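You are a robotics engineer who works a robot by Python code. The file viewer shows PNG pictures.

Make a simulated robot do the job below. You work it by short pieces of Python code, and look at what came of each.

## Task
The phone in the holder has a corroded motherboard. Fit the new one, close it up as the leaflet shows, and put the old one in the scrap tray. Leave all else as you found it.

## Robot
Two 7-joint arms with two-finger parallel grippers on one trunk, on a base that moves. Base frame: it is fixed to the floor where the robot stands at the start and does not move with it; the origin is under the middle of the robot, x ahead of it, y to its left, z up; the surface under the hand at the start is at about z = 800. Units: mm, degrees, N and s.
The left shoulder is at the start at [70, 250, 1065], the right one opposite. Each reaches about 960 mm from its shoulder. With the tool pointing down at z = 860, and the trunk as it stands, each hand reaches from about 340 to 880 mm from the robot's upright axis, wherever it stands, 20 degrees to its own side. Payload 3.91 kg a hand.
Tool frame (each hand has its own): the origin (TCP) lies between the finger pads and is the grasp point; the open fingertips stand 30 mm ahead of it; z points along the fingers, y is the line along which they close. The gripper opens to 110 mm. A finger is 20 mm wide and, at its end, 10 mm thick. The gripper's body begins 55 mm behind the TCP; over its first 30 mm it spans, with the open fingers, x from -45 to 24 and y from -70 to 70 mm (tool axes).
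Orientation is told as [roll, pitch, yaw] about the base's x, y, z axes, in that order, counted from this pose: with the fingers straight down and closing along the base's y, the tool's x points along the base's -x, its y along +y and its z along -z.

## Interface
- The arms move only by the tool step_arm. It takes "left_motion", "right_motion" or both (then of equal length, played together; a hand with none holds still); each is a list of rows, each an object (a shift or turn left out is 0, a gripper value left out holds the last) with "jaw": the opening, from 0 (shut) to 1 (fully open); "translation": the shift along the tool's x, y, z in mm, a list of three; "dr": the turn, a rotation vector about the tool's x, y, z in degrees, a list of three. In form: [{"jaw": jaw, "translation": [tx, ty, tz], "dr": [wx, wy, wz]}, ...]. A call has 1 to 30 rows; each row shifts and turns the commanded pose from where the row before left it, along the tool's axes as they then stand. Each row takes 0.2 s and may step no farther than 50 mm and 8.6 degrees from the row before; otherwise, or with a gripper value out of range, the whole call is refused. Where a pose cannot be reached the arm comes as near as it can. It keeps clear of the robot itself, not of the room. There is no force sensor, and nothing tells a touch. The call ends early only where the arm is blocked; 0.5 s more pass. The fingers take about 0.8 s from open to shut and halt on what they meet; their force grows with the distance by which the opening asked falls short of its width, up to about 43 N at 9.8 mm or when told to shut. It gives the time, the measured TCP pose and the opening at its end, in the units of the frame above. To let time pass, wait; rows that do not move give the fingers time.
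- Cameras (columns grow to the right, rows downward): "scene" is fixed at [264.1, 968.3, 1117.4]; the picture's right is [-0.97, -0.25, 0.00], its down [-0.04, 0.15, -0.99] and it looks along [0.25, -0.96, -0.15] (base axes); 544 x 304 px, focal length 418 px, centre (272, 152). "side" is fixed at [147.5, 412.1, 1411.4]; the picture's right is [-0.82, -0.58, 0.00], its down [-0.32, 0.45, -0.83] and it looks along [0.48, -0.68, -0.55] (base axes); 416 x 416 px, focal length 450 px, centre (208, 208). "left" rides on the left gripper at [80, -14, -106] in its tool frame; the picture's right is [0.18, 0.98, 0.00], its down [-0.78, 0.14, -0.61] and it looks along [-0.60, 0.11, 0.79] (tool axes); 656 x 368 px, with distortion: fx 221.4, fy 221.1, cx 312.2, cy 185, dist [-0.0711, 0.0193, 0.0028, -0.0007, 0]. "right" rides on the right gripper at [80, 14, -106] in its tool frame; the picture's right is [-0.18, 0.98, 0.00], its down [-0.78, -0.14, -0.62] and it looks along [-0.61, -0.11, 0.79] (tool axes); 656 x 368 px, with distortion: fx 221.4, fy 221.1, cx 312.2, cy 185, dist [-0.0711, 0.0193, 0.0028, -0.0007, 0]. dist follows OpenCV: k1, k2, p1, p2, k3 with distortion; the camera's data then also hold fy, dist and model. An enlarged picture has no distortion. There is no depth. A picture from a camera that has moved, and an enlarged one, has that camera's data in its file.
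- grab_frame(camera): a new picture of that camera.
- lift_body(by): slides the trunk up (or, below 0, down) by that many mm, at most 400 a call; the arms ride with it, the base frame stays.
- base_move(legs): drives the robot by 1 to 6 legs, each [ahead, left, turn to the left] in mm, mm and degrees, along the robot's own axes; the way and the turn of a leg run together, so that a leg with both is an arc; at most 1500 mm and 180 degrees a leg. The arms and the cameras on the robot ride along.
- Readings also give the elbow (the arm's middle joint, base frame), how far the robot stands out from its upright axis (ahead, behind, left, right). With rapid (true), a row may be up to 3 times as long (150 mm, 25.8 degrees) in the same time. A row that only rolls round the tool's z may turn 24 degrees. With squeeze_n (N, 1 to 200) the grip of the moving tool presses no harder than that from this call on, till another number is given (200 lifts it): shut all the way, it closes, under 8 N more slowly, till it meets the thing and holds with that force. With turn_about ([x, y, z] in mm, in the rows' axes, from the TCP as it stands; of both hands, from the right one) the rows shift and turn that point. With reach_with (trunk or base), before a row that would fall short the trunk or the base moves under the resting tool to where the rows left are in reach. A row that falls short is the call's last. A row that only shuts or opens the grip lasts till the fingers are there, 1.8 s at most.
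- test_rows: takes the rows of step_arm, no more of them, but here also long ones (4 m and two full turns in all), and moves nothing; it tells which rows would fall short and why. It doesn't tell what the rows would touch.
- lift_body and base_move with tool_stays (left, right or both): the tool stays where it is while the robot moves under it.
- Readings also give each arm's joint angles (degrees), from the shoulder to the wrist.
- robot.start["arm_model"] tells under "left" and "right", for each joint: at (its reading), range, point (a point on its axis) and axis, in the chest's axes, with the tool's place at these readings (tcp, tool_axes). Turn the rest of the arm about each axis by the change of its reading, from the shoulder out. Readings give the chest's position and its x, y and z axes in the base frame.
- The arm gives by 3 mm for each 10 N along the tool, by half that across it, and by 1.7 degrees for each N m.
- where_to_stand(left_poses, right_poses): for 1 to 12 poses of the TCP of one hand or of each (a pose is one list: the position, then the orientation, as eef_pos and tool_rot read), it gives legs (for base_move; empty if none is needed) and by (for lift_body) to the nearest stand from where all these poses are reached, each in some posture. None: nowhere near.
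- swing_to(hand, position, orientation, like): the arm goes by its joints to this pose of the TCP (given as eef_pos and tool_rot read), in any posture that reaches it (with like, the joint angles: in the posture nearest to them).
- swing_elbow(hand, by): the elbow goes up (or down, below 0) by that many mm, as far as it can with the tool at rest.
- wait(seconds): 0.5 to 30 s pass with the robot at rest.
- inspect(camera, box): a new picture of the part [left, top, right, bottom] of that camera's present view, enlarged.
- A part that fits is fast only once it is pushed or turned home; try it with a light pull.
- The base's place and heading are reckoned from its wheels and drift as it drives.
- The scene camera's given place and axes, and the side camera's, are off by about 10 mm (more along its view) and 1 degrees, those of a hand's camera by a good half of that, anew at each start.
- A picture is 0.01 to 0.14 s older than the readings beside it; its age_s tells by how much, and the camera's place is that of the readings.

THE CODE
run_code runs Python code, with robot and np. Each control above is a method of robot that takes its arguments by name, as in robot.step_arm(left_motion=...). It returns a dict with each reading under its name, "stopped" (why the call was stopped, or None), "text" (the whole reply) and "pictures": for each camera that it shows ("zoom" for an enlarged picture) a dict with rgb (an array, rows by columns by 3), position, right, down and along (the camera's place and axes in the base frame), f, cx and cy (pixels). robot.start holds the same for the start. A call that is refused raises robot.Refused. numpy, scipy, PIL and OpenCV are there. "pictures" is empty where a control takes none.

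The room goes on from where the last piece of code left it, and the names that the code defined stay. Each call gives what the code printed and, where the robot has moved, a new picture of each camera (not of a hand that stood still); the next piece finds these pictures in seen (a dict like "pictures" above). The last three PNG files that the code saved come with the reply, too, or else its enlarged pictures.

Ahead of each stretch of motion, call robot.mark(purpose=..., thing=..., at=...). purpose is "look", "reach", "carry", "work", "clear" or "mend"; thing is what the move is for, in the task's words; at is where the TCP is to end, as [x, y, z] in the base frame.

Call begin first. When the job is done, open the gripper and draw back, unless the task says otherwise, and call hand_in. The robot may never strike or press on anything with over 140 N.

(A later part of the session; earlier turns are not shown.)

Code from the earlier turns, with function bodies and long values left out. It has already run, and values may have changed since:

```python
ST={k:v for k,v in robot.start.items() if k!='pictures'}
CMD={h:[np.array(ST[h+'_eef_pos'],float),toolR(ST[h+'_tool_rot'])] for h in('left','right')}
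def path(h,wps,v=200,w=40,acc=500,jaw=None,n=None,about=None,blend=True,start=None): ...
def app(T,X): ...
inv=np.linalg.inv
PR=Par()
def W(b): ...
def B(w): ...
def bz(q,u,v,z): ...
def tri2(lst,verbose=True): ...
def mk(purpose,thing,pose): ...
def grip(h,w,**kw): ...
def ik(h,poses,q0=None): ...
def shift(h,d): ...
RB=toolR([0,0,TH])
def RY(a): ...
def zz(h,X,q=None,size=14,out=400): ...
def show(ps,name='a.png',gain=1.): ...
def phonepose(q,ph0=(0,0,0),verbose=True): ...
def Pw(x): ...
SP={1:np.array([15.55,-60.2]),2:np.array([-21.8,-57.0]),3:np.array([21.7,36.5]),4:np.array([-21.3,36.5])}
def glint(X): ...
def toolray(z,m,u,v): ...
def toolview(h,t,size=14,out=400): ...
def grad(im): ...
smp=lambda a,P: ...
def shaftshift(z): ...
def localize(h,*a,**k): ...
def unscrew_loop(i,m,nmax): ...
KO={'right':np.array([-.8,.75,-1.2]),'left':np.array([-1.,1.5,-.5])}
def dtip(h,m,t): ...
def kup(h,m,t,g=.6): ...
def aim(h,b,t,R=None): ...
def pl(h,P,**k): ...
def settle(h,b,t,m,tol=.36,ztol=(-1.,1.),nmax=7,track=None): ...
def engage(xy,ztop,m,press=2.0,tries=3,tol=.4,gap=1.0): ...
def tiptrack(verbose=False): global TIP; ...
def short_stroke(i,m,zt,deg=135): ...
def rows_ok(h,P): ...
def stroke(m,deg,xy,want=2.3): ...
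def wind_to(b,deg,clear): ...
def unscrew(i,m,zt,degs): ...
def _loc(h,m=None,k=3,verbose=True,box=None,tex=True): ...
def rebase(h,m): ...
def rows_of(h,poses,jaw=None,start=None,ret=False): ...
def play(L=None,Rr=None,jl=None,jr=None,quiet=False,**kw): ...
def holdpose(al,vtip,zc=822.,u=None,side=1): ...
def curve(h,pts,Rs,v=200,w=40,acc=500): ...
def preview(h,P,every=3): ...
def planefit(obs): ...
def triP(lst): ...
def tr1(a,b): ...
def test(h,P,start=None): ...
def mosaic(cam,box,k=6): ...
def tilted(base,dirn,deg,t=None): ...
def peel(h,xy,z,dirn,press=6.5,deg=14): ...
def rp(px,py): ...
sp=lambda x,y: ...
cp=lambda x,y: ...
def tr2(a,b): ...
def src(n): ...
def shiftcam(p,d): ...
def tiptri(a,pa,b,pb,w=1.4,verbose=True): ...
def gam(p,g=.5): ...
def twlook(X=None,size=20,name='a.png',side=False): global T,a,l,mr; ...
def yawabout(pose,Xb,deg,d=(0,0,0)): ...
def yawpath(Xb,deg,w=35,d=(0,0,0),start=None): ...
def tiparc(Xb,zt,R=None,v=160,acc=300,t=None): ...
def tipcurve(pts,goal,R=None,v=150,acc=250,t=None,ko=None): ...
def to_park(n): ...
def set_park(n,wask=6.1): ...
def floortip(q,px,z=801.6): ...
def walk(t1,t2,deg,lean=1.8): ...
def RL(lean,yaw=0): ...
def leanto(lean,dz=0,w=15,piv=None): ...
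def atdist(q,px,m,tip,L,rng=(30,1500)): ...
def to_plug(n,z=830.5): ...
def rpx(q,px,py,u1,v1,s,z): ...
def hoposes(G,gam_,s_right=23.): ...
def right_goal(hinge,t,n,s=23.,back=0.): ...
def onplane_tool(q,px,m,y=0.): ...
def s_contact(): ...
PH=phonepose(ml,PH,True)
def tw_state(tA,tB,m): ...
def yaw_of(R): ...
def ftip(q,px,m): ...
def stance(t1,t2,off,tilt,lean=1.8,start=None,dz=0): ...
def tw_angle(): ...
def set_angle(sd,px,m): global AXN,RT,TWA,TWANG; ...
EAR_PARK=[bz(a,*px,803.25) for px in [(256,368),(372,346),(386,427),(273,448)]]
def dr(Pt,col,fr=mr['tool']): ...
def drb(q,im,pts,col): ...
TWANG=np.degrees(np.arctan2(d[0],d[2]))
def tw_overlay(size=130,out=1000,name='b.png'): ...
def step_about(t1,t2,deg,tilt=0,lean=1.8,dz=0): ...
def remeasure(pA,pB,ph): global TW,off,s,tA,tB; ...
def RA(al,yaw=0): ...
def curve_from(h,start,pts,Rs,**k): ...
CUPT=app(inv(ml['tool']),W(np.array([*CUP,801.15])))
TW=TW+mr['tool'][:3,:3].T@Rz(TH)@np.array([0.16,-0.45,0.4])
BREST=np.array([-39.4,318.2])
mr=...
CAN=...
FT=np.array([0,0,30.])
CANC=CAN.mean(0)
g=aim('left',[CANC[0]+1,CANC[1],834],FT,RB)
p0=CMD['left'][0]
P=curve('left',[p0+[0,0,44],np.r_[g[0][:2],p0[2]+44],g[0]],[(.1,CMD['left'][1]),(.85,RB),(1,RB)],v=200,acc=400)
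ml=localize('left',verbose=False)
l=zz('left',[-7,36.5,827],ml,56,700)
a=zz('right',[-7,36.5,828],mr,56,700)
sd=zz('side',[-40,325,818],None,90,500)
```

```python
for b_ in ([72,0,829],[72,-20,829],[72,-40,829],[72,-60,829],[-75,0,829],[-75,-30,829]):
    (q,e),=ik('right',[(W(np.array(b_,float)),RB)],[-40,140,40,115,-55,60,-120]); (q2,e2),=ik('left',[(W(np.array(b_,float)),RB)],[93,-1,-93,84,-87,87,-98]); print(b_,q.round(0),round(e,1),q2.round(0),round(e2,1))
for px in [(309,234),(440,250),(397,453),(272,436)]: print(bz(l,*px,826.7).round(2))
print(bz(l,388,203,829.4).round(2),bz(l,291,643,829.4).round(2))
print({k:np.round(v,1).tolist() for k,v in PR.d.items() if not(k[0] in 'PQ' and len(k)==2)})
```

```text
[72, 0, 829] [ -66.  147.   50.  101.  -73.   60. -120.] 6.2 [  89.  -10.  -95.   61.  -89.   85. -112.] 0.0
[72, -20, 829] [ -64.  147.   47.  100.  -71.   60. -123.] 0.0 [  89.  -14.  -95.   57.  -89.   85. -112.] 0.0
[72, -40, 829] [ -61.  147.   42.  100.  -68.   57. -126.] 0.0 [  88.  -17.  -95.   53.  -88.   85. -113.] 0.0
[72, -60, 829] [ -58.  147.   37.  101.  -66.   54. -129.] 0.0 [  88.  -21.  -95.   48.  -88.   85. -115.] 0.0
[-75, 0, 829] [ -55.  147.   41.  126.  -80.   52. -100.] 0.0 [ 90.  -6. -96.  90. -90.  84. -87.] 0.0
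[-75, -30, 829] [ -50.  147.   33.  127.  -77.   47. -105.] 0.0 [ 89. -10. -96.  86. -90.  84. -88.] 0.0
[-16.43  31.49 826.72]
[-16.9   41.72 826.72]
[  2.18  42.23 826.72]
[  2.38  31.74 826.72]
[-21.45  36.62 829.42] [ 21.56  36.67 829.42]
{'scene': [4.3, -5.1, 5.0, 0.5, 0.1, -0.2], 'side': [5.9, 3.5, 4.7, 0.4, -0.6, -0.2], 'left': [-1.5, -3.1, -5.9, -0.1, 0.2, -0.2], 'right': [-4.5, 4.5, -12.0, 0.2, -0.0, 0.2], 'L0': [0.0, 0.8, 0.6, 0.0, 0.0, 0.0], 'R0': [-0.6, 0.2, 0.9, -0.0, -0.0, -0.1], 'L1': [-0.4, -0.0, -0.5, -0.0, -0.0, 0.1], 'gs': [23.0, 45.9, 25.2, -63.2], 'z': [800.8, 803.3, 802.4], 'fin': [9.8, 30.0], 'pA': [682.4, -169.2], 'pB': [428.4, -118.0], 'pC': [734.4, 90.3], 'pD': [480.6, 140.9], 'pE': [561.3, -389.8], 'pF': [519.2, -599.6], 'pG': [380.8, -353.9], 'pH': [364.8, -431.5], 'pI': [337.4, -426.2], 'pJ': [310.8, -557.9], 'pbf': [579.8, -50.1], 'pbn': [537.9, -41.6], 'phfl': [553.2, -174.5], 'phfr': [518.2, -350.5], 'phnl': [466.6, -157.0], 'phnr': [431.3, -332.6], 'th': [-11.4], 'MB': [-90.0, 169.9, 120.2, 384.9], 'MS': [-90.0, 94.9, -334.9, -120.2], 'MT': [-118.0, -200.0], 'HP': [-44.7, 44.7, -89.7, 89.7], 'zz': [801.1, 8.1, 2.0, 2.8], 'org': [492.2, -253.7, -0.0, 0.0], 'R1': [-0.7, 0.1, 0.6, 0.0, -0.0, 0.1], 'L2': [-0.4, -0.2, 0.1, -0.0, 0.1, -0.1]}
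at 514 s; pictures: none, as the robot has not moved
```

```python
CANC=np.array([-7.2,36.65])
kup('left',ml,FT,.8); print(KO['left'])
g=aim('left',[*CANC,825.2],FT,RB); mk('reach','old motherboard',g)
pl('left',path('left',[g],v=20))
ml=localize('left',verbose=False); print(B(app(ml['tool'],FT)),dtip('left',ml,FT))
l=zz('left',[-5,36.5,827],ml,50,700); a=zz('right',[-7,28,827],mr,40,700); show([gam(l,.8),gam(a,.8)],'a.png')
```

```text
[-0.39476298 -1.22836625  0.53603936]
[ -7.17483805  36.29089428 827.3233342 ] [-0.42375402 -1.5405596   2.70216166]
at 515 s; pictures: scene, left, side, a.png
```

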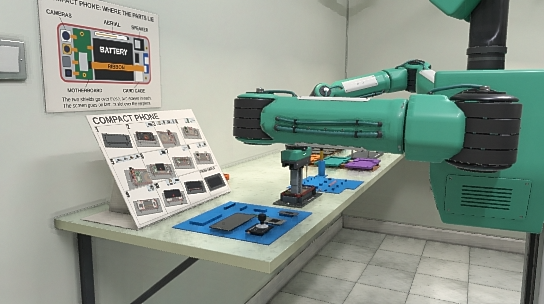

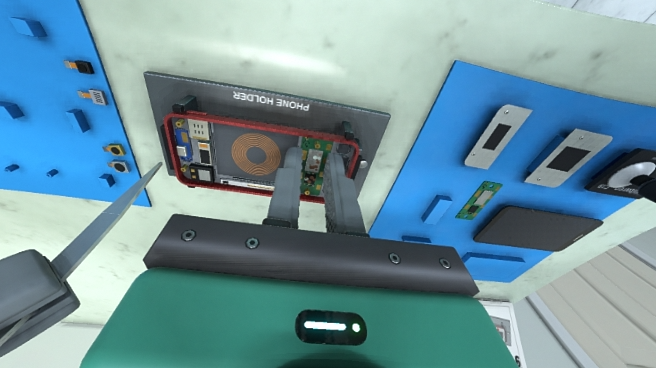

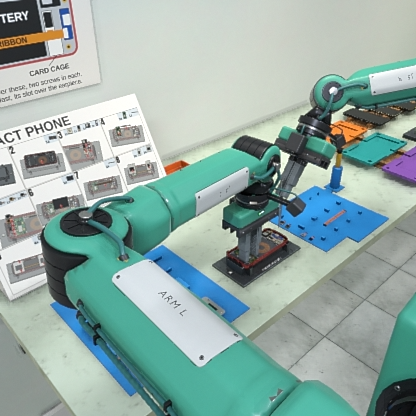

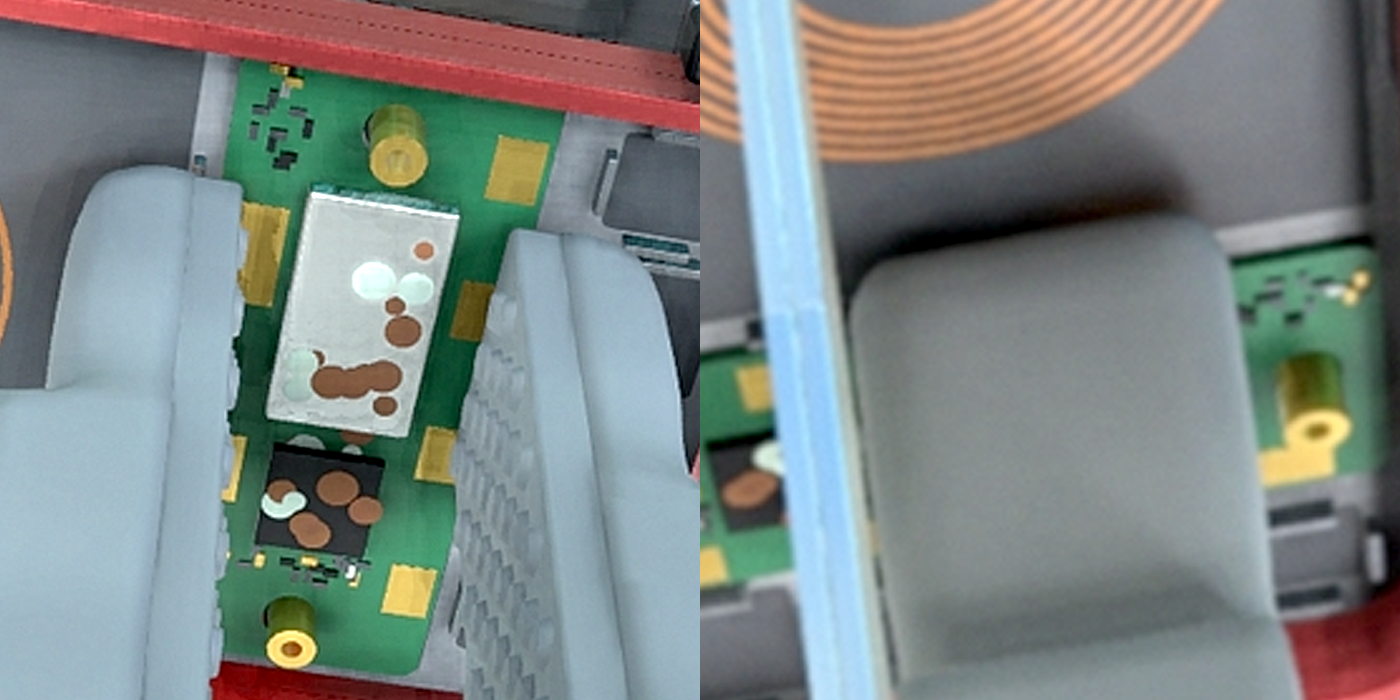

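```python
print(ST['left_eef_pos'],ST['left_tool_rot'],ml['tool'][:3,3], B(np.array(ST['left_eef_pos'])))
sd=zz('side',[-7,36,828],None,44,700); sc=zz('scene',[-7,36,830],None,44,700); show([gam(sd,.7),gam(sc,.7)],'b.png')
print(onplane_tool(l,(241,183),ml,-8.75), onplane_tool(l,(511,231),ml,8.75)); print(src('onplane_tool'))
```

```text
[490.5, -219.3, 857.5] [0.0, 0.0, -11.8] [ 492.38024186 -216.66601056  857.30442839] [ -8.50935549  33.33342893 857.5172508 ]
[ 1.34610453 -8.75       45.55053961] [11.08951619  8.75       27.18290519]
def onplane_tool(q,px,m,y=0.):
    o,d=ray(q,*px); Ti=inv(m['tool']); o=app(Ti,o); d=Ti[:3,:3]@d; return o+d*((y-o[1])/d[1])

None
at 515 s; pictures: b.png
```

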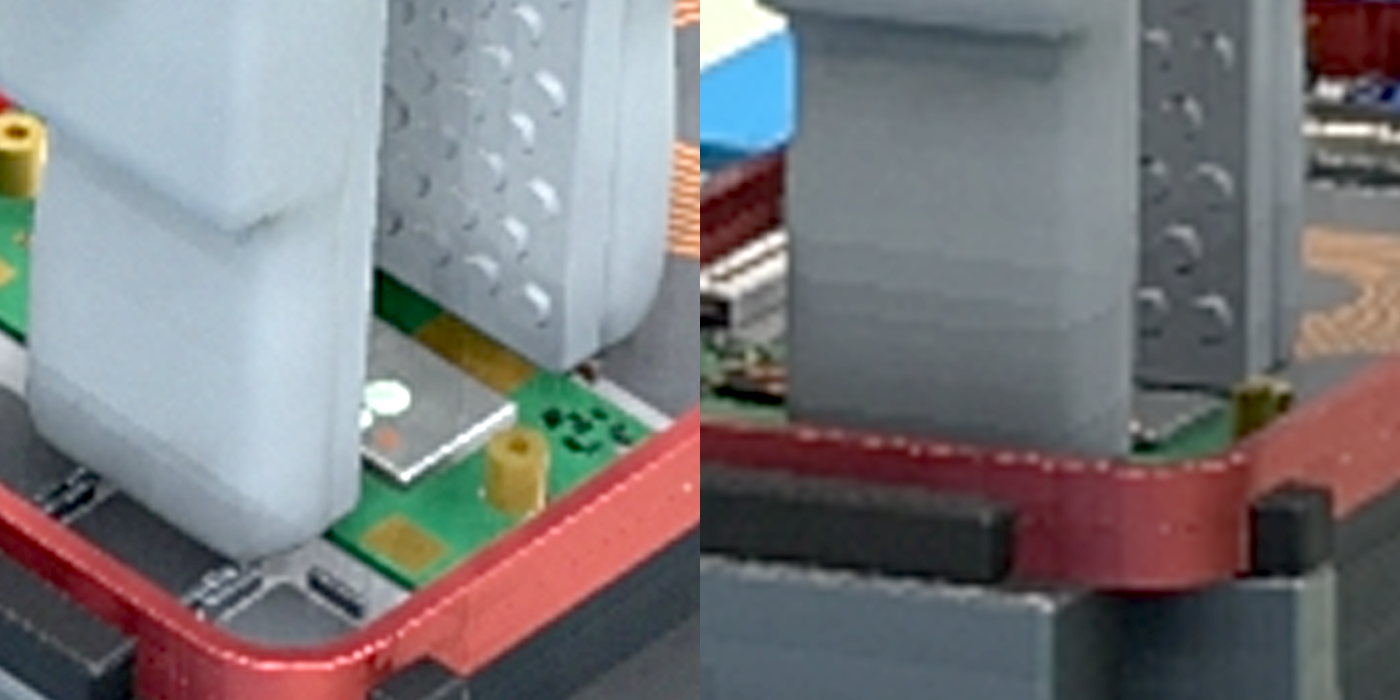

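```python
X=tri2([(l,241,183),(sd,558,372)]); print(app(inv(ml['tool']),X))
X=tri2([(l,511,231),(sd,360,498)]); print(app(inv(ml['tool']),X))
tri2([(l,398,159),(sd,518,443)]); tri2([(l,309,195),(sd,514,403)]); tri2([(l,459,214),(sd,402,474)])
a=zz('right',[-12,22,826.5],mr,20,700); sd2=zz('side',[-16,25,826.5],None,20,700); show([gam(a,.6),gam(sd2,.7)],'a.png')
```

```text
B [-16.51  26.83 826.65] miss [0.14, 0.14]
[ 9.32280238 -9.46689479 30.66903095]
B [-16.73  45.57 827.33] miss [0.01, 0.01]
[ 9.55996324  9.2692125  29.99174827]
B [-21.78  36.62 829.6 ] miss [0.12, 0.12]
B [-16.82  31.47 827.06] miss [0.0, 0.0]
B [-17.06  41.86 827.17] miss [0.2, 0.2]
at 515 s; pictures: a.png
```

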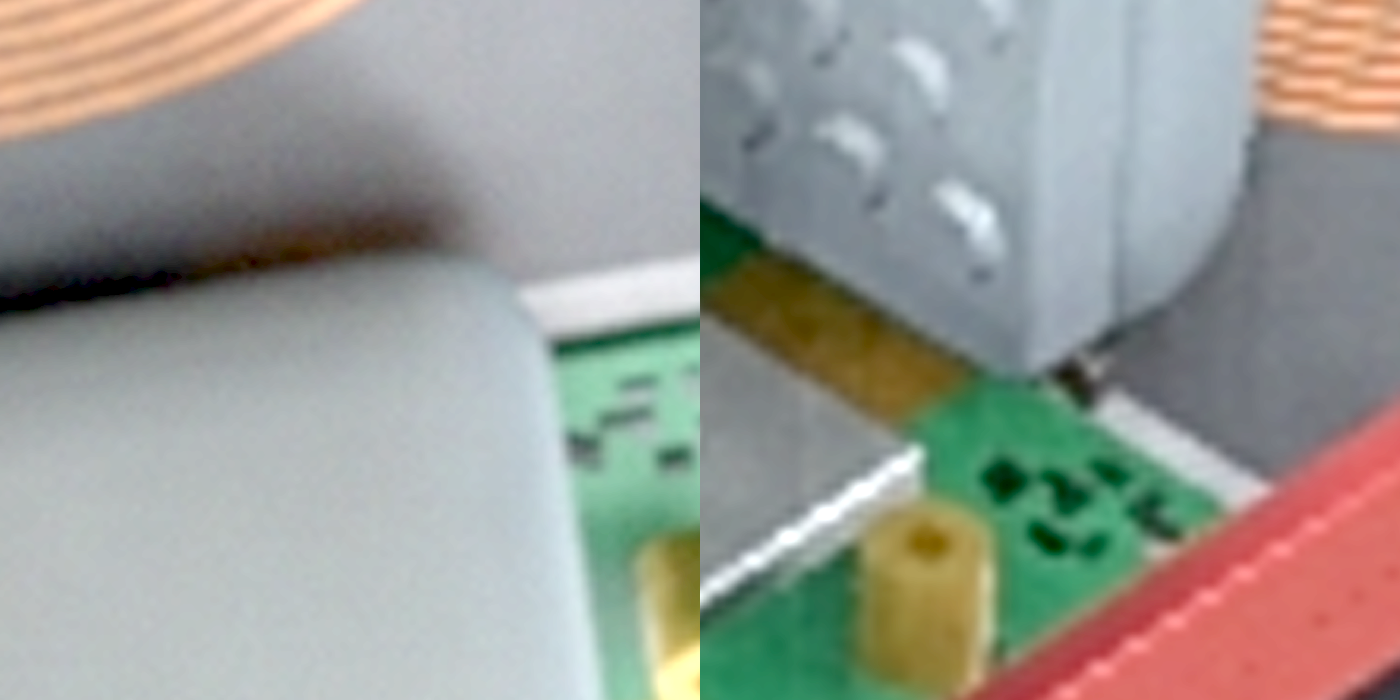

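```python
g=shift('left',[0,0.3,1.3]); pl('left',[g])
ml=localize('left',verbose=False); print(B(app(ml['tool'],FT)),dtip('left',ml,FT))
if B(app(ml['tool'],FT))[2]<827.6:
    grip('left',0,squeeze_n=6)
    ml=localize('left',verbose=False); print(B(app(ml['tool'],FT)),dtip('left',ml,FT))
l=zz('left',[-5,36.5,827],ml,50,700); sd=zz('side',[-7,36,828],None,44,700); show([gam(l,.8),gam(sd,.8)],'a.png')
```

```text
[ -7.15092383  36.27849229 827.29954667] [-0.39908577 -1.85324499  1.37844204]
left t 516.4 pos [ 490.9 -219.1  857.5] rot [0.0, 0.2, -11.8] w 9.5 err [-2.3 -4.1  1.6] [ 0.06  0.23 -0.35] q [91.4, -1.3, -93.5, 84.9, -88.3, 86.6, -97.6]
[ -6.89716112  36.66864184 827.26514042] [-0.14532512 -1.46311382  1.34381296]
at 516 s; pictures: scene, left, side, a.png
```

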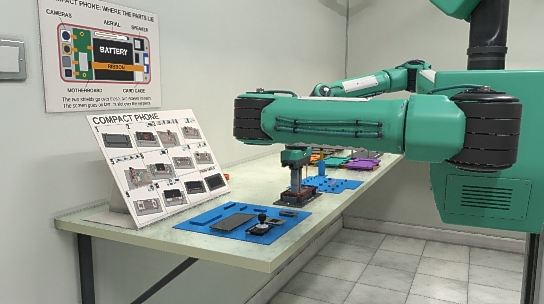

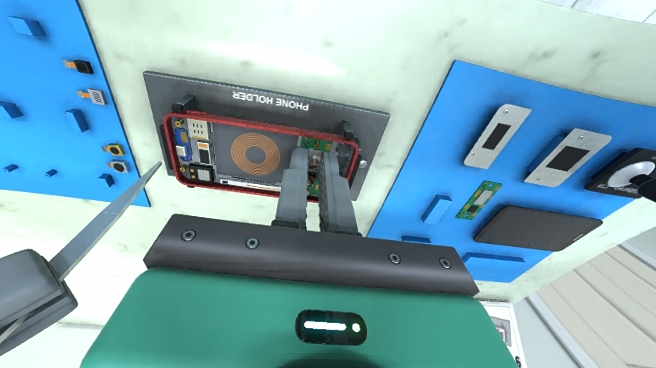

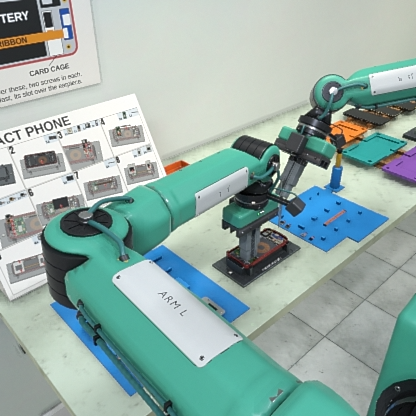

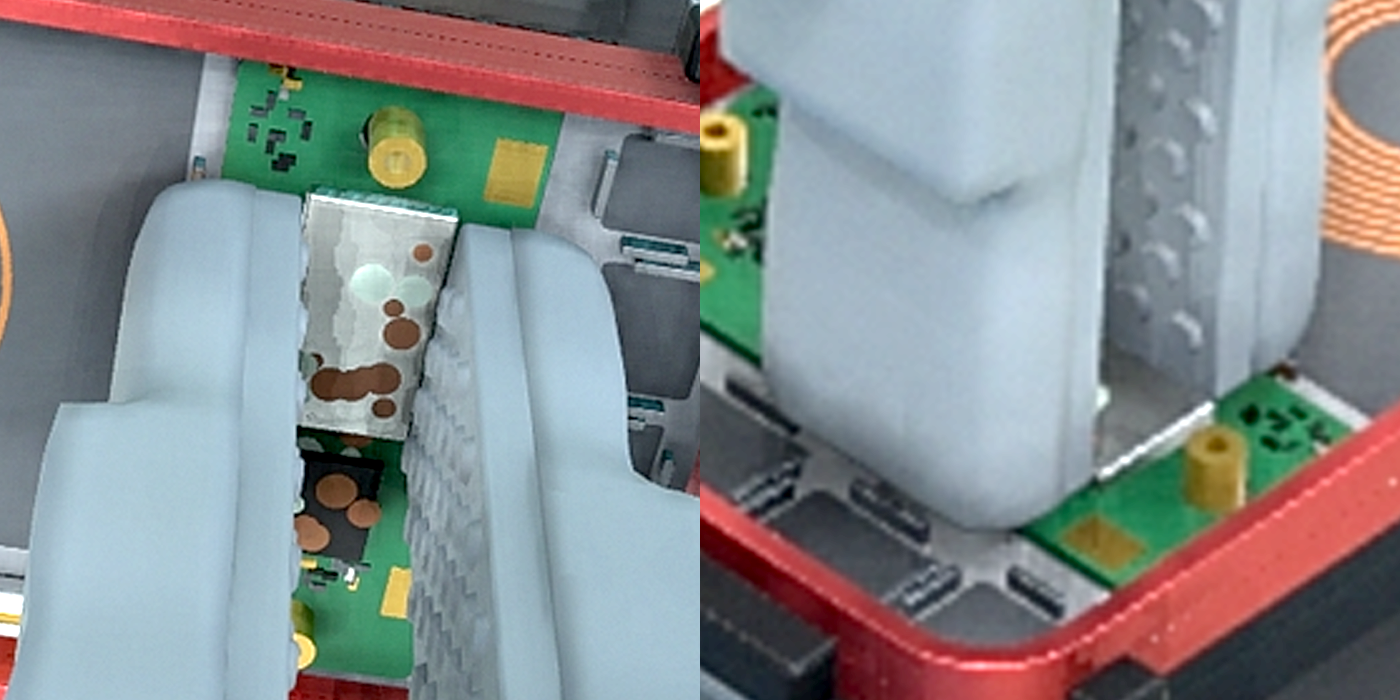

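```python
OLD_IN=dict(T=ml['tool'].copy(),L=l)
KO['left']=np.array([-0.3,-1.35,0.5])
g=aim('left',[-6.9,36.65,827.3+6.5],FT); mk('work','old motherboard',g)
pl('left',path('left',[g],v=7))
ml=localize('left',verbose=False); print(B(app(ml['tool'],FT)),dtip('left',ml,FT),ST['left_width'])
l=zz('left',[-3,36.5,831],ml,56,700); sd=zz('side',[-3,36,830],None,64,700); show([gam(l,.8),gam(sd,.8)],'a.png')
```

```text
[ -7.1128135   36.7585575  832.71439256] [-0.55587471 -1.27178489 -0.60711831] 9.5
at 518 s; pictures: scene, left, side, a.png
```

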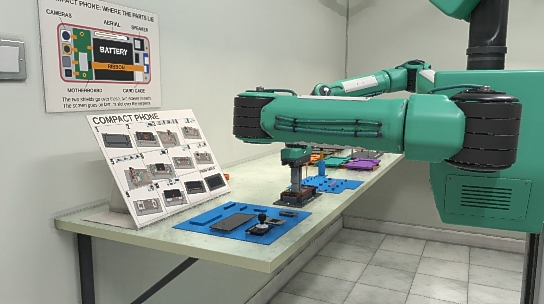

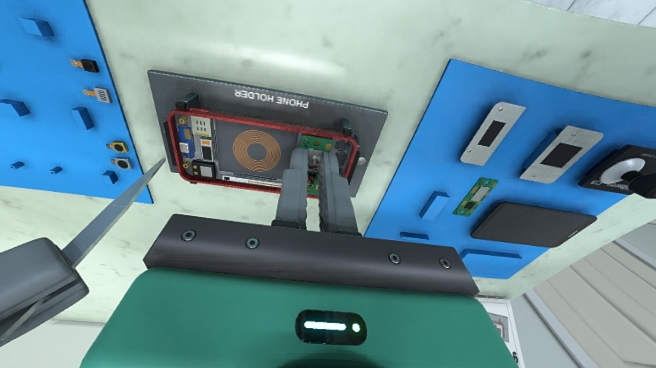

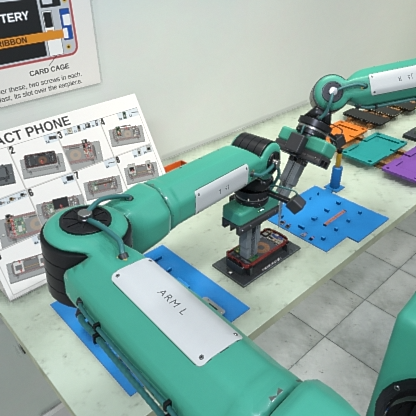

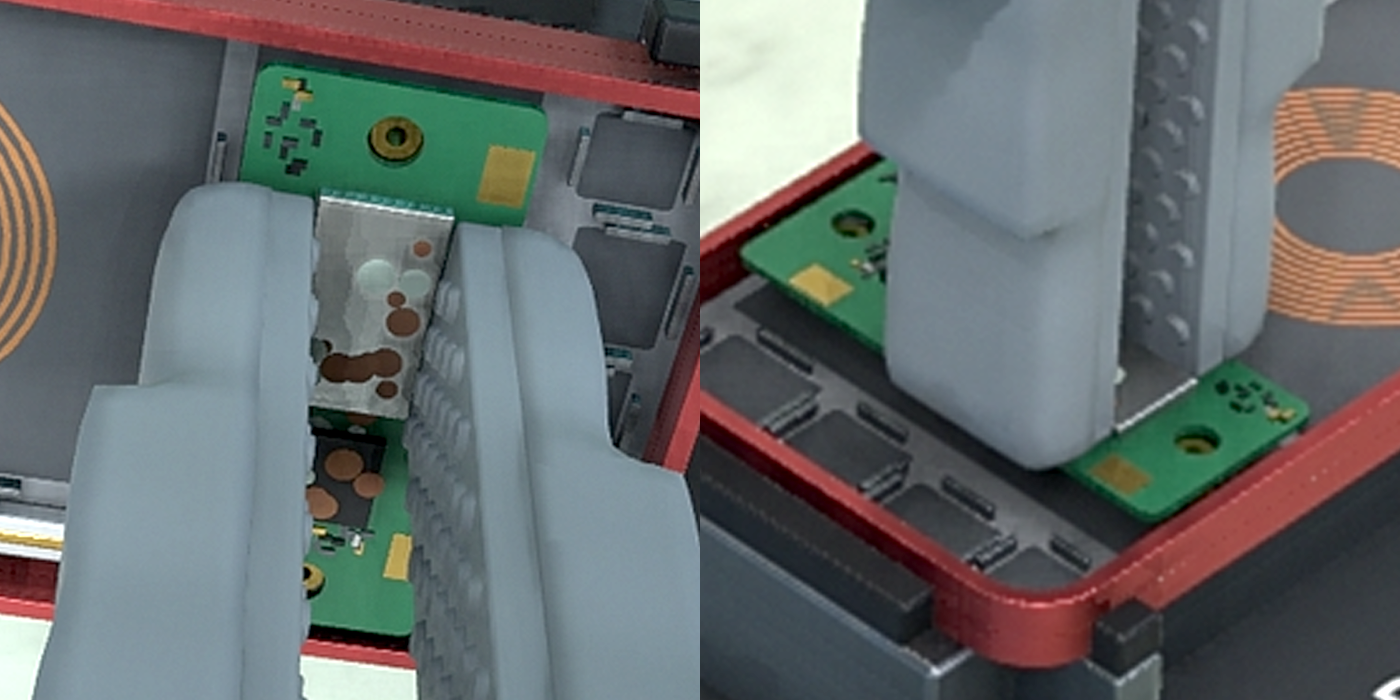

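```python
OLDP=np.array([70.,-22.])
g=aim('left',[*OLDP,804.5],FT,RB); p0=CMD['left'][0]
P=curve('left',[p0+[0,0,18],np.r_[g[0][:2],p0[2]+18],g[0]],[(1,RB)],v=110,acc=250)
print([B(p+R@FT).round(0).tolist() for p,R in P])
c=B(app(mr['tool'],TW)); EARC=np.mean(EAR_PARK,0)
PRr,gr=tipcurve([[EARC[0],EARC[1],c[2]]],[EARC[0],EARC[1],808],R=RL(TWANG+.8),ko=[0.3,-0.4,0.8],v=140)
print([B(p+R@TW).round(0).tolist() for p,R in PRr])
mk('carry','old motherboard',g)
if test('left',P) and test('right',PRr):
    play(P,PRr,quiet=True); ml=localize('left',verbose=False); mr=localize('right',verbose=False); print(B(app(ml['tool'],FT)),B(app(mr['tool'],TW)),ST['left_width'])
    l=zz('left',[74,-22,802],ml,80,600); sd=zz('side',[74,-22,802],None,90,600); show([gam(l,.8),gam(sd,.8)],'a.png')
```

```text
[[-7.0, 38.0, 838.0], [-2.0, 35.0, 851.0], [15.0, 22.0, 851.0], [32.0, 8.0, 851.0], [50.0, -5.0, 851.0], [65.0, -17.0, 844.0], [70.0, -21.0, 824.0], [70.0, -21.0, 809.0], [70.0, -21.0, 804.0]]
[[-1.0, -70.0, 845.0], [-4.0, -83.0, 844.0], [-11.0, -104.0, 844.0], [-18.0, -129.0, 842.0], [-22.0, -140.0, 825.0], [-22.0, -140.0, 812.0], [-22.0, -140.0, 807.0]]
every row is in reach
every row is in reach
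[ 70.64022388 -20.52533307 803.06385592] [ -21.43339915 -140.40492949  808.43463228] 9.5
at 520 s; pictures: scene, right, left, side, a.png
```

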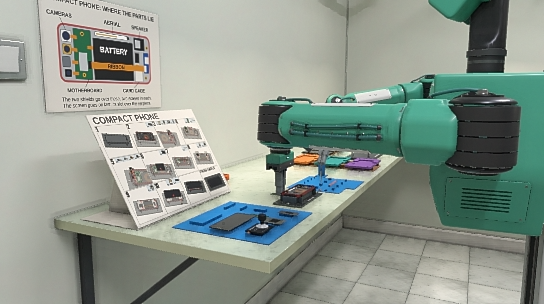

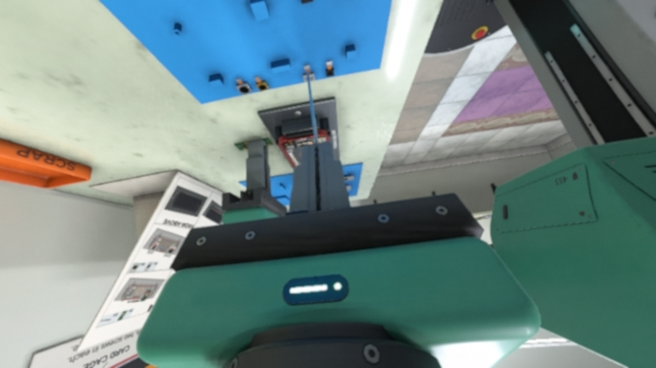

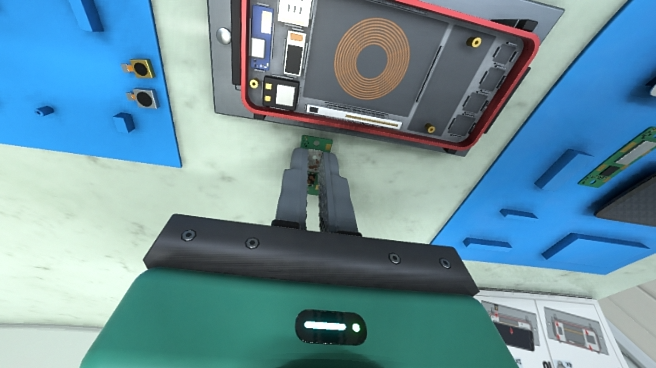

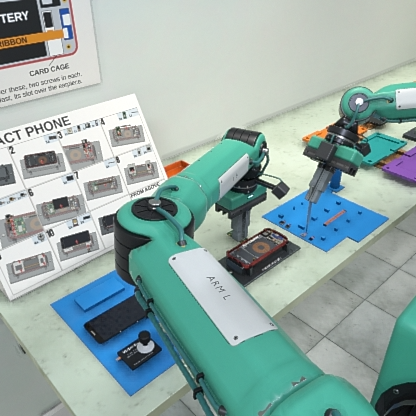

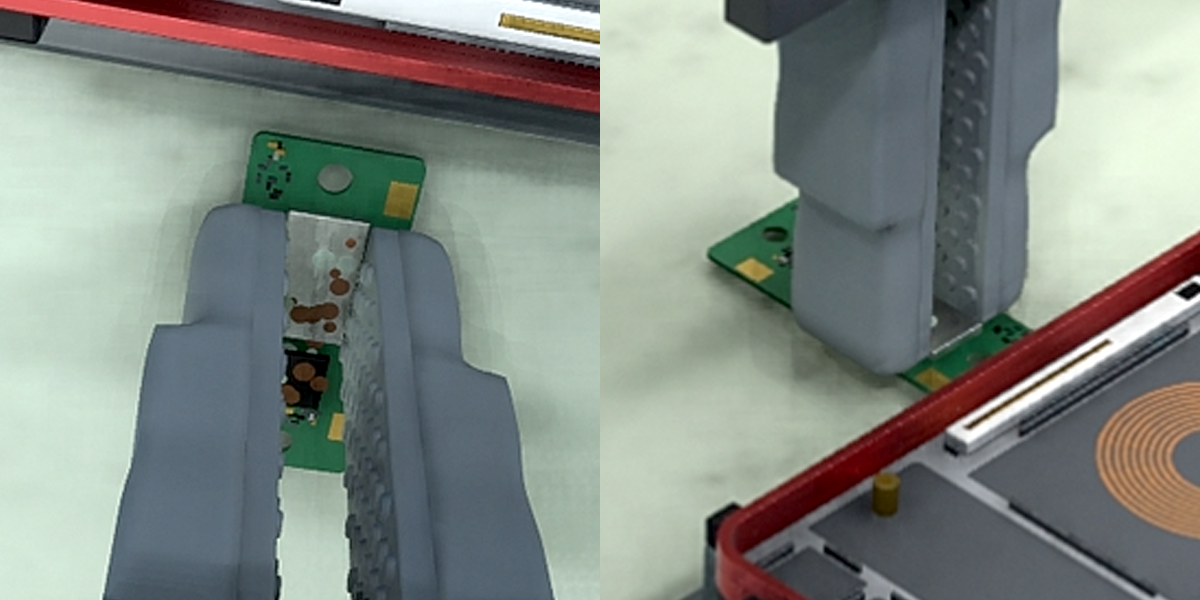

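```python
g=shift('left',[0,0,-1.7]); pl('left',[g])
mk('clear','old motherboard',g); grip('left',17)
ml=localize('left',verbose=False); print(B(app(ml['tool'],FT)))
OLD_PARK=dict(T=ml['tool'].copy(),L=zz('left',[74,-22,800],ml,70,700))
NEWC=np.array([16.8,217.]); KO['left']=np.array([0.,-0.8,0.3])
g=aim('left',[*NEWC,813],FT,RB); p0=CMD['left'][0]
P=curve('left',[p0+[0,0,48],np.r_[g[0][:2],p0[2]+48],g[0]],[(1,RB)],v=200,acc=400)
print([B(p+R@FT).round(0).tolist() for p,R in P])
mk('reach','new motherboard',g)
if test('left',P):
    pl('left',P); ml=localize('left',verbose=False); print(B(app(ml['tool'],FT)),ST['left_width'])
    l=zz('left',[22,217,803],ml,56,760); sd=zz('side',[74,-22,800],None,80,760); show([gam(l,.8),gam(sd,.8)],'a.png')
```

```text
left t 521.0 pos [ 555.2 -290.5  832.1] rot [0.2, 0.4, -11.8] w 16.5 err [-1.9 -2.6 -0.2] [ 0.3   0.39 -0.35] q [89.7, -13.6, -95.3, 58.3, -87.4, 85.4, -111.9]
[ 70.64762534 -20.14390273 801.62743698]
[[70.0, -21.0, 809.0], [70.0, -20.0, 830.0], [65.0, 3.0, 850.0], [57.0, 40.0, 850.0], [49.0, 76.0, 850.0], [40.0, 113.0, 850.0], [32.0, 149.0, 850.0], [24.0, 186.0, 850.0], [17.0, 216.0, 840.0], [17.0, 218.0, 820.0], [17.0, 218.0, 813.0]]
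every row is in reach
[ 16.03024493 216.76030484 813.33168753] 16.5
at 524 s; pictures: scene, left, side, a.png
```

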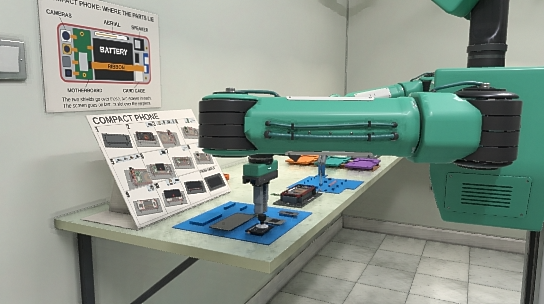

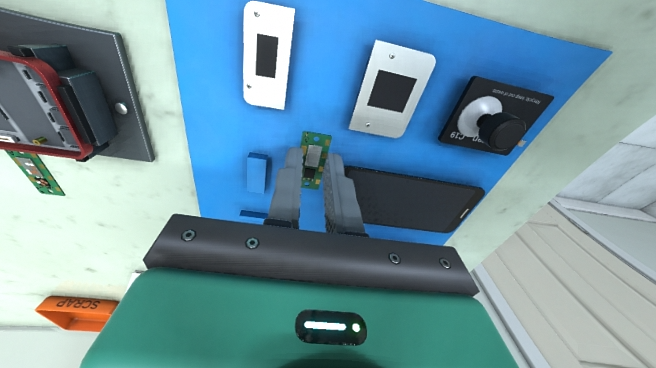

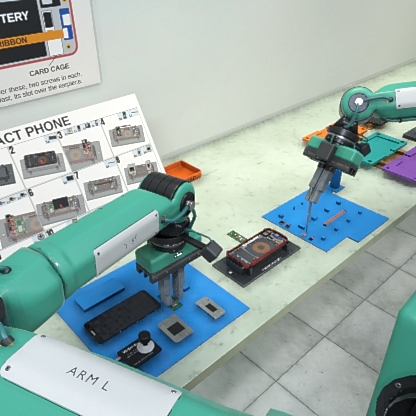

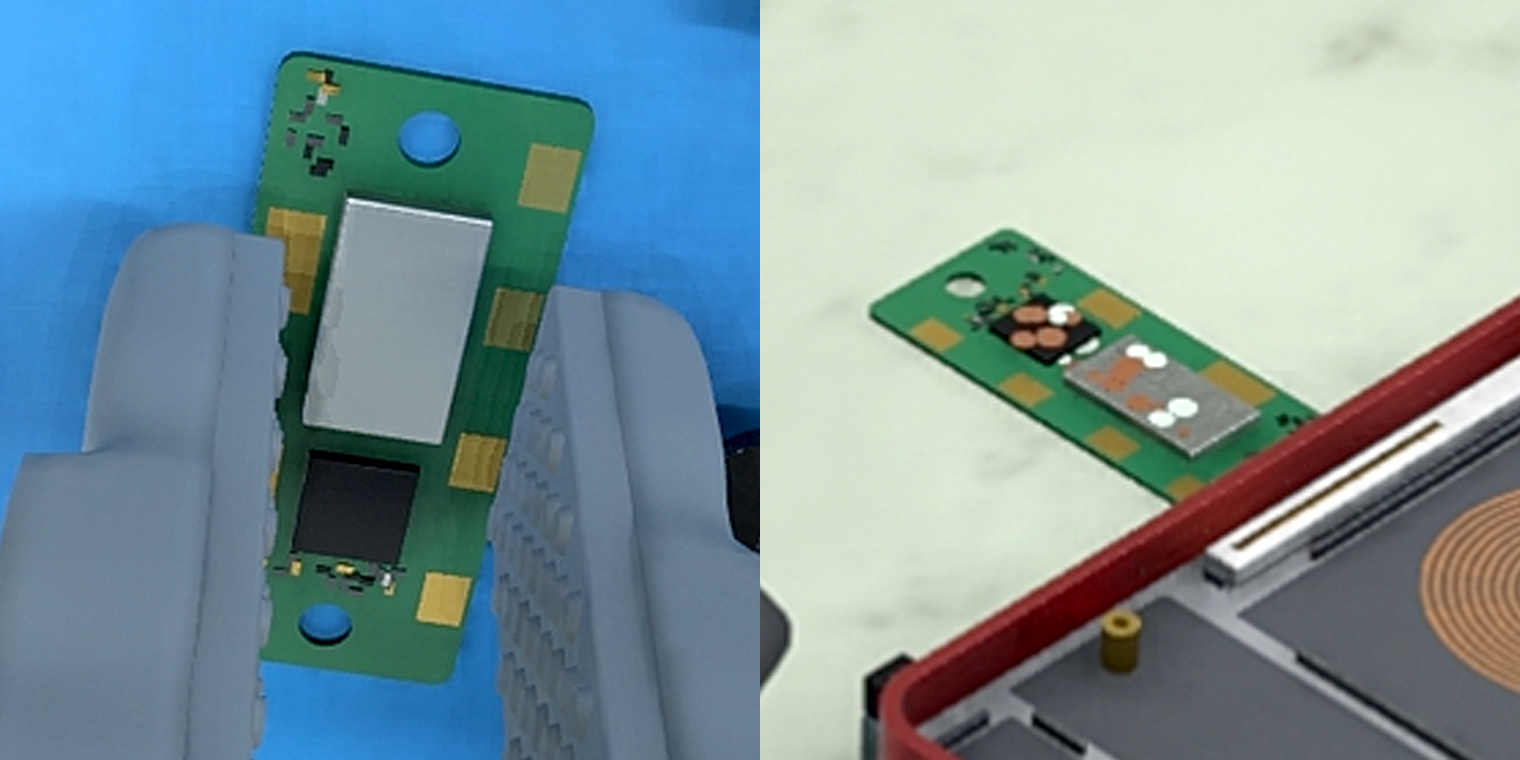

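```python
cn=np.array([bz(l,*px,803.45) for px in [(346,199),(492,222),(441,443),(303,422)]]); print(cn.round(2),cn.mean(0))
hA=bz(l,429,139,801.95); hB=bz(l,325,625,801.95); print(hA,hB,np.linalg.norm(hA-hB),np.degrees(np.arctan2(*(hB-hA)[[1,0]])))
NEWC=cn.mean(0)[:2]; kup('left',ml,FT,.8)
g=aim('left',[NEWC[0]+.3,NEWC[1],803.1],FT,RB)
pl('left',path('left',[g],v=20))
ml=localize('left',verbose=False); f_=B(app(ml['tool'],FT)); print(f_,dtip('left',ml,FT))
if f_[2]<804.1:
    grip('left',0,squeeze_n=7); ml=localize('left',verbose=False); print(B(app(ml['tool'],FT)))
l=zz('left',[22,217,803],ml,56,760); sd=zz('side',[20,217,803],None,60,760); show([gam(l,.8),gam(sd,.8)],'a.png')
```

```text
[[  7.57 211.95 803.56]
 [  7.48 222.31 803.57]
 [ 26.26 222.42 803.57]
 [ 26.28 211.96 803.56]] [ 16.89936023 217.16142831 803.5666375 ]
[  2.77478669 216.91541294 802.06566594] [ 45.98912034 216.92242529 802.06824073] 43.21433429303577 0.009297339730666362
[ 16.75685147 217.03167037 803.89619924] [-1.05541952 -1.10117053  1.39914735]
left t 525.5 pos [550.8 -48.2 834.2] rot [0.3, 0.1, -11.8] w 9.7 err [-2.1 -4.8  1.8] [ 0.33  0.07 -0.35] q [90.1, 22.5, -96.2, 99.4, -91.0, 84.1, -106.8]
[ 16.96686011 216.85033523 803.98702545]
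at 526 s; pictures: scene, left, side, a.png
```

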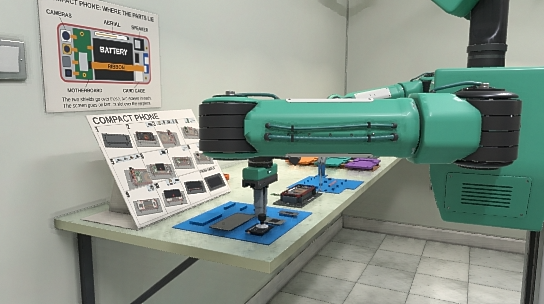

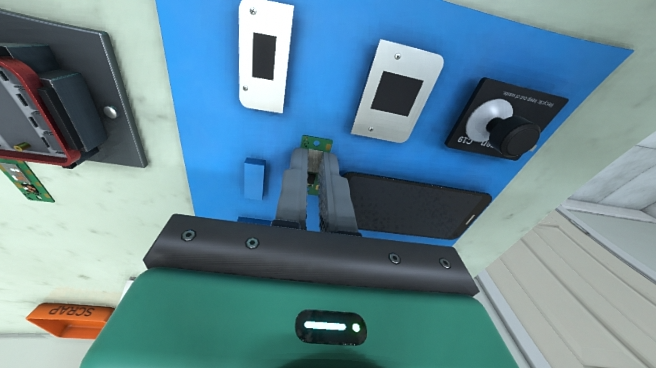

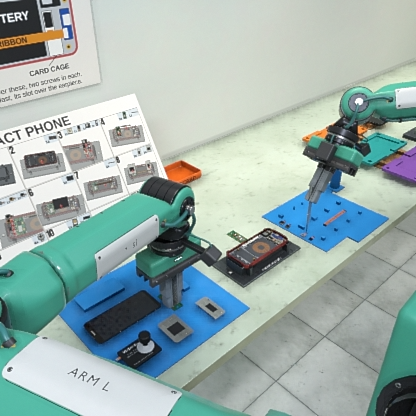

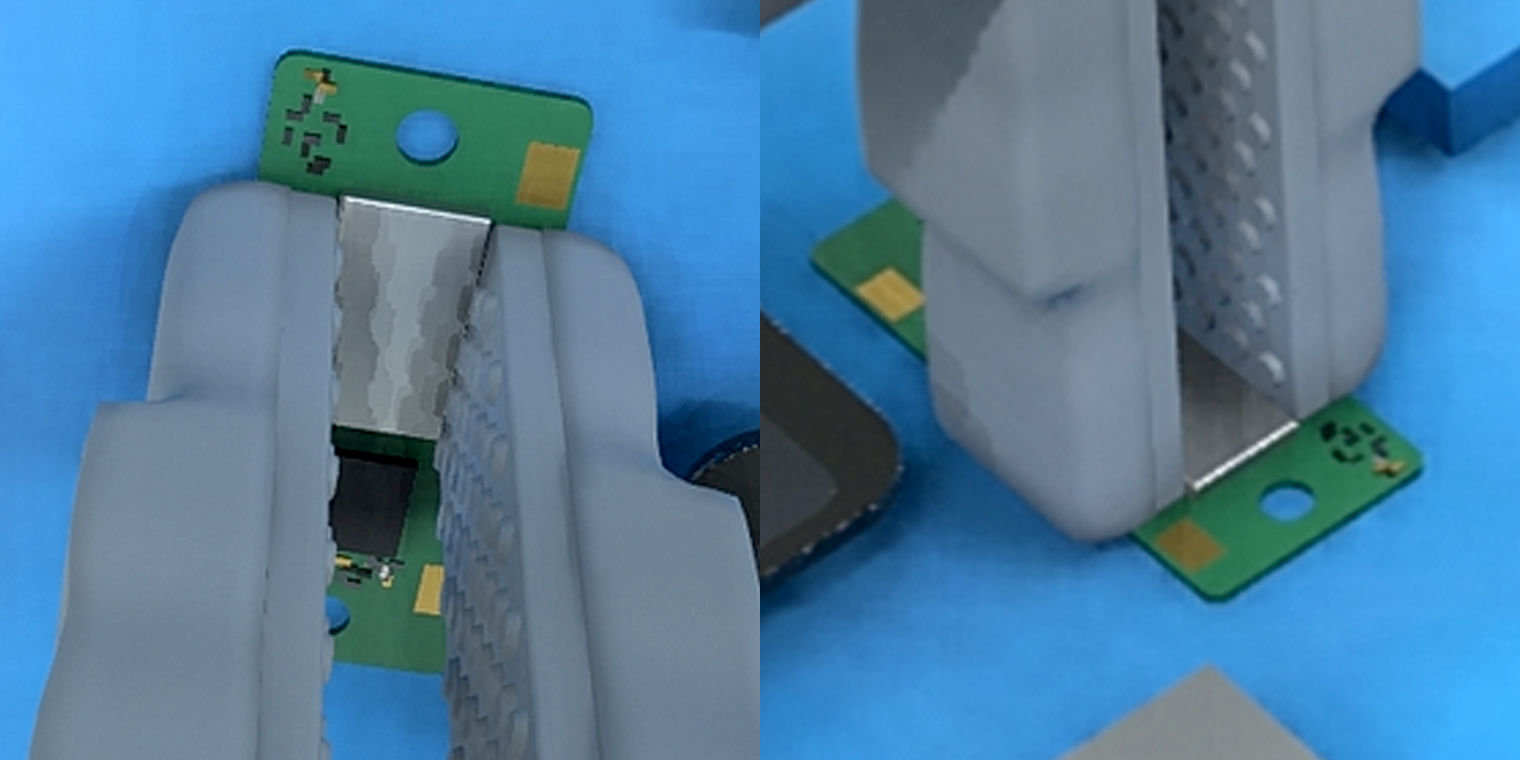

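```python
hA=bz(l,427,136,801.95); e1=bz(l,588,140,801.95); e2=bz(l,444,670,801.95); print(hA,e1,e2,np.degrees(np.arctan2(*(e2-e1)[[1,0]])),yaw_of(ml['tool'][:3,:3]))
Ti=inv(ml['tool']); yb=np.arctan2(*(hB-hA)[[1,0]])
HA=app(Ti,W(hA-[0,0,.85])); HBt=app(Ti,W(hA-[0,0,.85]+43.1*np.array([1,0,0.]))); BD=(HA+HBt)/2; print(HA,HBt,BD)
KO['left']=np.array([-0.4,-1.3,0.2])
BOSS=np.array([[-21.5,36.62],[21.52,36.62]])
g=aim('left',[*BOSS.mean(0),832],BD,RB); p0=CMD['left'][0]
P=curve('left',[np.r_[p0[:2],g[0][2]+16],g[0]+[0,0,16],g[0]],[(1,RB)],v=150,acc=300)
print([B(p+R@BD).round(0).tolist() for p,R in P])
mk('carry','new motherboard',g)
if test('left',P):
    pl('left',P); ml=localize('left',verbose=False); print(B(app(ml['tool'],HA)),B(app(ml['tool'],HBt)),ST['left_width'],dtip('left',ml,BD))
    l=zz('left',[0,36.6,831],ml,56,760); sd=zz('side',[0,36.6,831],None,64,760); show([gam(l,.8),gam(sd,.8)],'a.png')
```

```text
[  2.35969669 216.68284686 802.06551741] [  0.67645296 227.65083929 802.07125739] [ 49.5009753  227.38218872 802.07401917] -0.3152593843253338 -90.02184668406605
[14.59679666 -0.18442606 32.82454363] [-28.50290826  -0.16800212  32.66590356] [-6.9530558  -0.17621409 32.7452236 ]
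[[25.0, 218.0, 805.0], [25.0, 218.0, 821.0], [24.0, 209.0, 843.0], [20.0, 182.0, 848.0], [16.0, 154.0, 848.0], [12.0, 127.0, 848.0], [9.0, 99.0, 848.0], [5.0, 71.0, 848.0], [2.0, 46.0, 848.0], [0.0, 38.0, 837.0], [0.0, 38.0, 832.0]]
every row is in reach
[-20.95188948  35.83998813 831.39422904] [ 22.14810651  35.83952905 831.4128174 ] 9.7 [ 0.20094305 -2.11290701 -0.37721505]
at 528 s; pictures: scene, left, side, a.png
```

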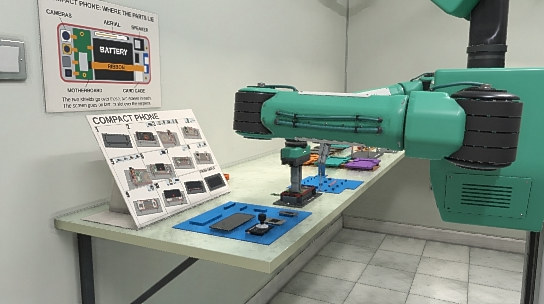

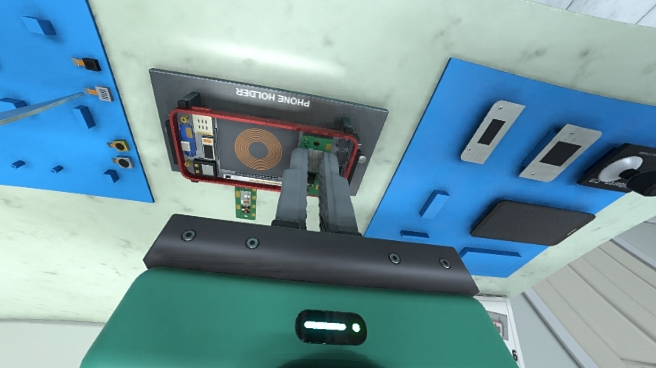

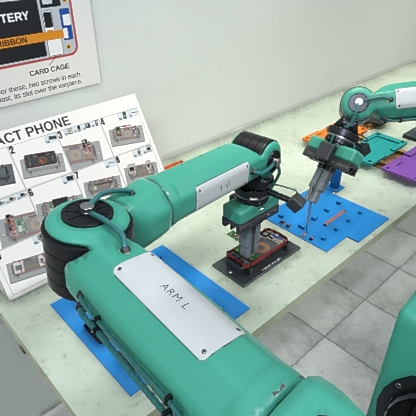

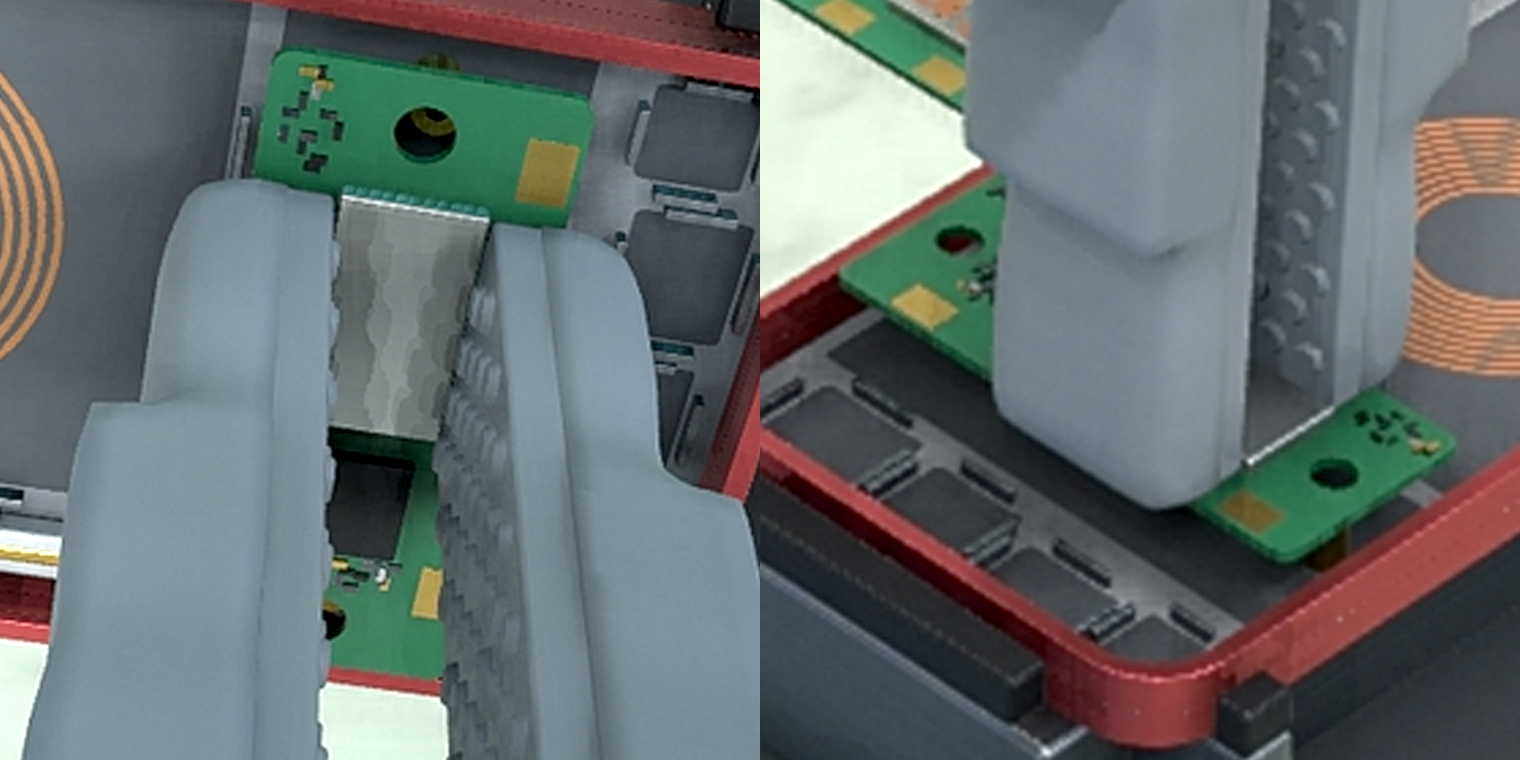

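```python
print(bz(l,433,110,829.4), bz(l,425,135,832.25)); PH=phonepose(ml,PH); print(PH, Pw([*SP[4],829.4]),Pw([*SP[3],829.4]))
tgt=[0.0,36.62,830.1]; mk('carry','new motherboard',aim('left',tgt,BD))
ml,e,n=settle('left',tgt,BD,ml,tol=.25,ztol=(-.6,.8),nmax=3); print(e,n,B(app(ml['tool'],HA)),B(app(ml['tool'],HBt)))
l=zz('left',[-21.5,36.6,830],ml,12,500); l2=zz('left',[21.5,36.6,830],ml,12,500); sd=zz('side',[21.5,36.6,830],None,14,500); show([gam(l,.6),gam(l2,.6),gam(sd,.6)],'a.png')
```

```text
[-21.34207722  36.37310871 829.41810181] [-20.81534488  35.85429523 832.26785731]
 phone [0.03 0.03 0.09] [('of', 21, np.float64(0.05)), ('or', 30, np.float64(-0.36)), ('ol', 20, np.float64(-0.01)), ('in', 30, np.float64(-0.03))]
[0.03257214 0.03111622 0.08525679] [-21.49256421  36.55708958 829.4       ] [ 21.44255028  36.4599195  829.4       ]
[ 0.17128161 -0.14151946 -0.18400666] 2 [-21.72126674  36.76741435 830.2593881 ] [ 21.37870352  36.75562457 830.30862523]
at 529 s; pictures: scene, side, a.png
```

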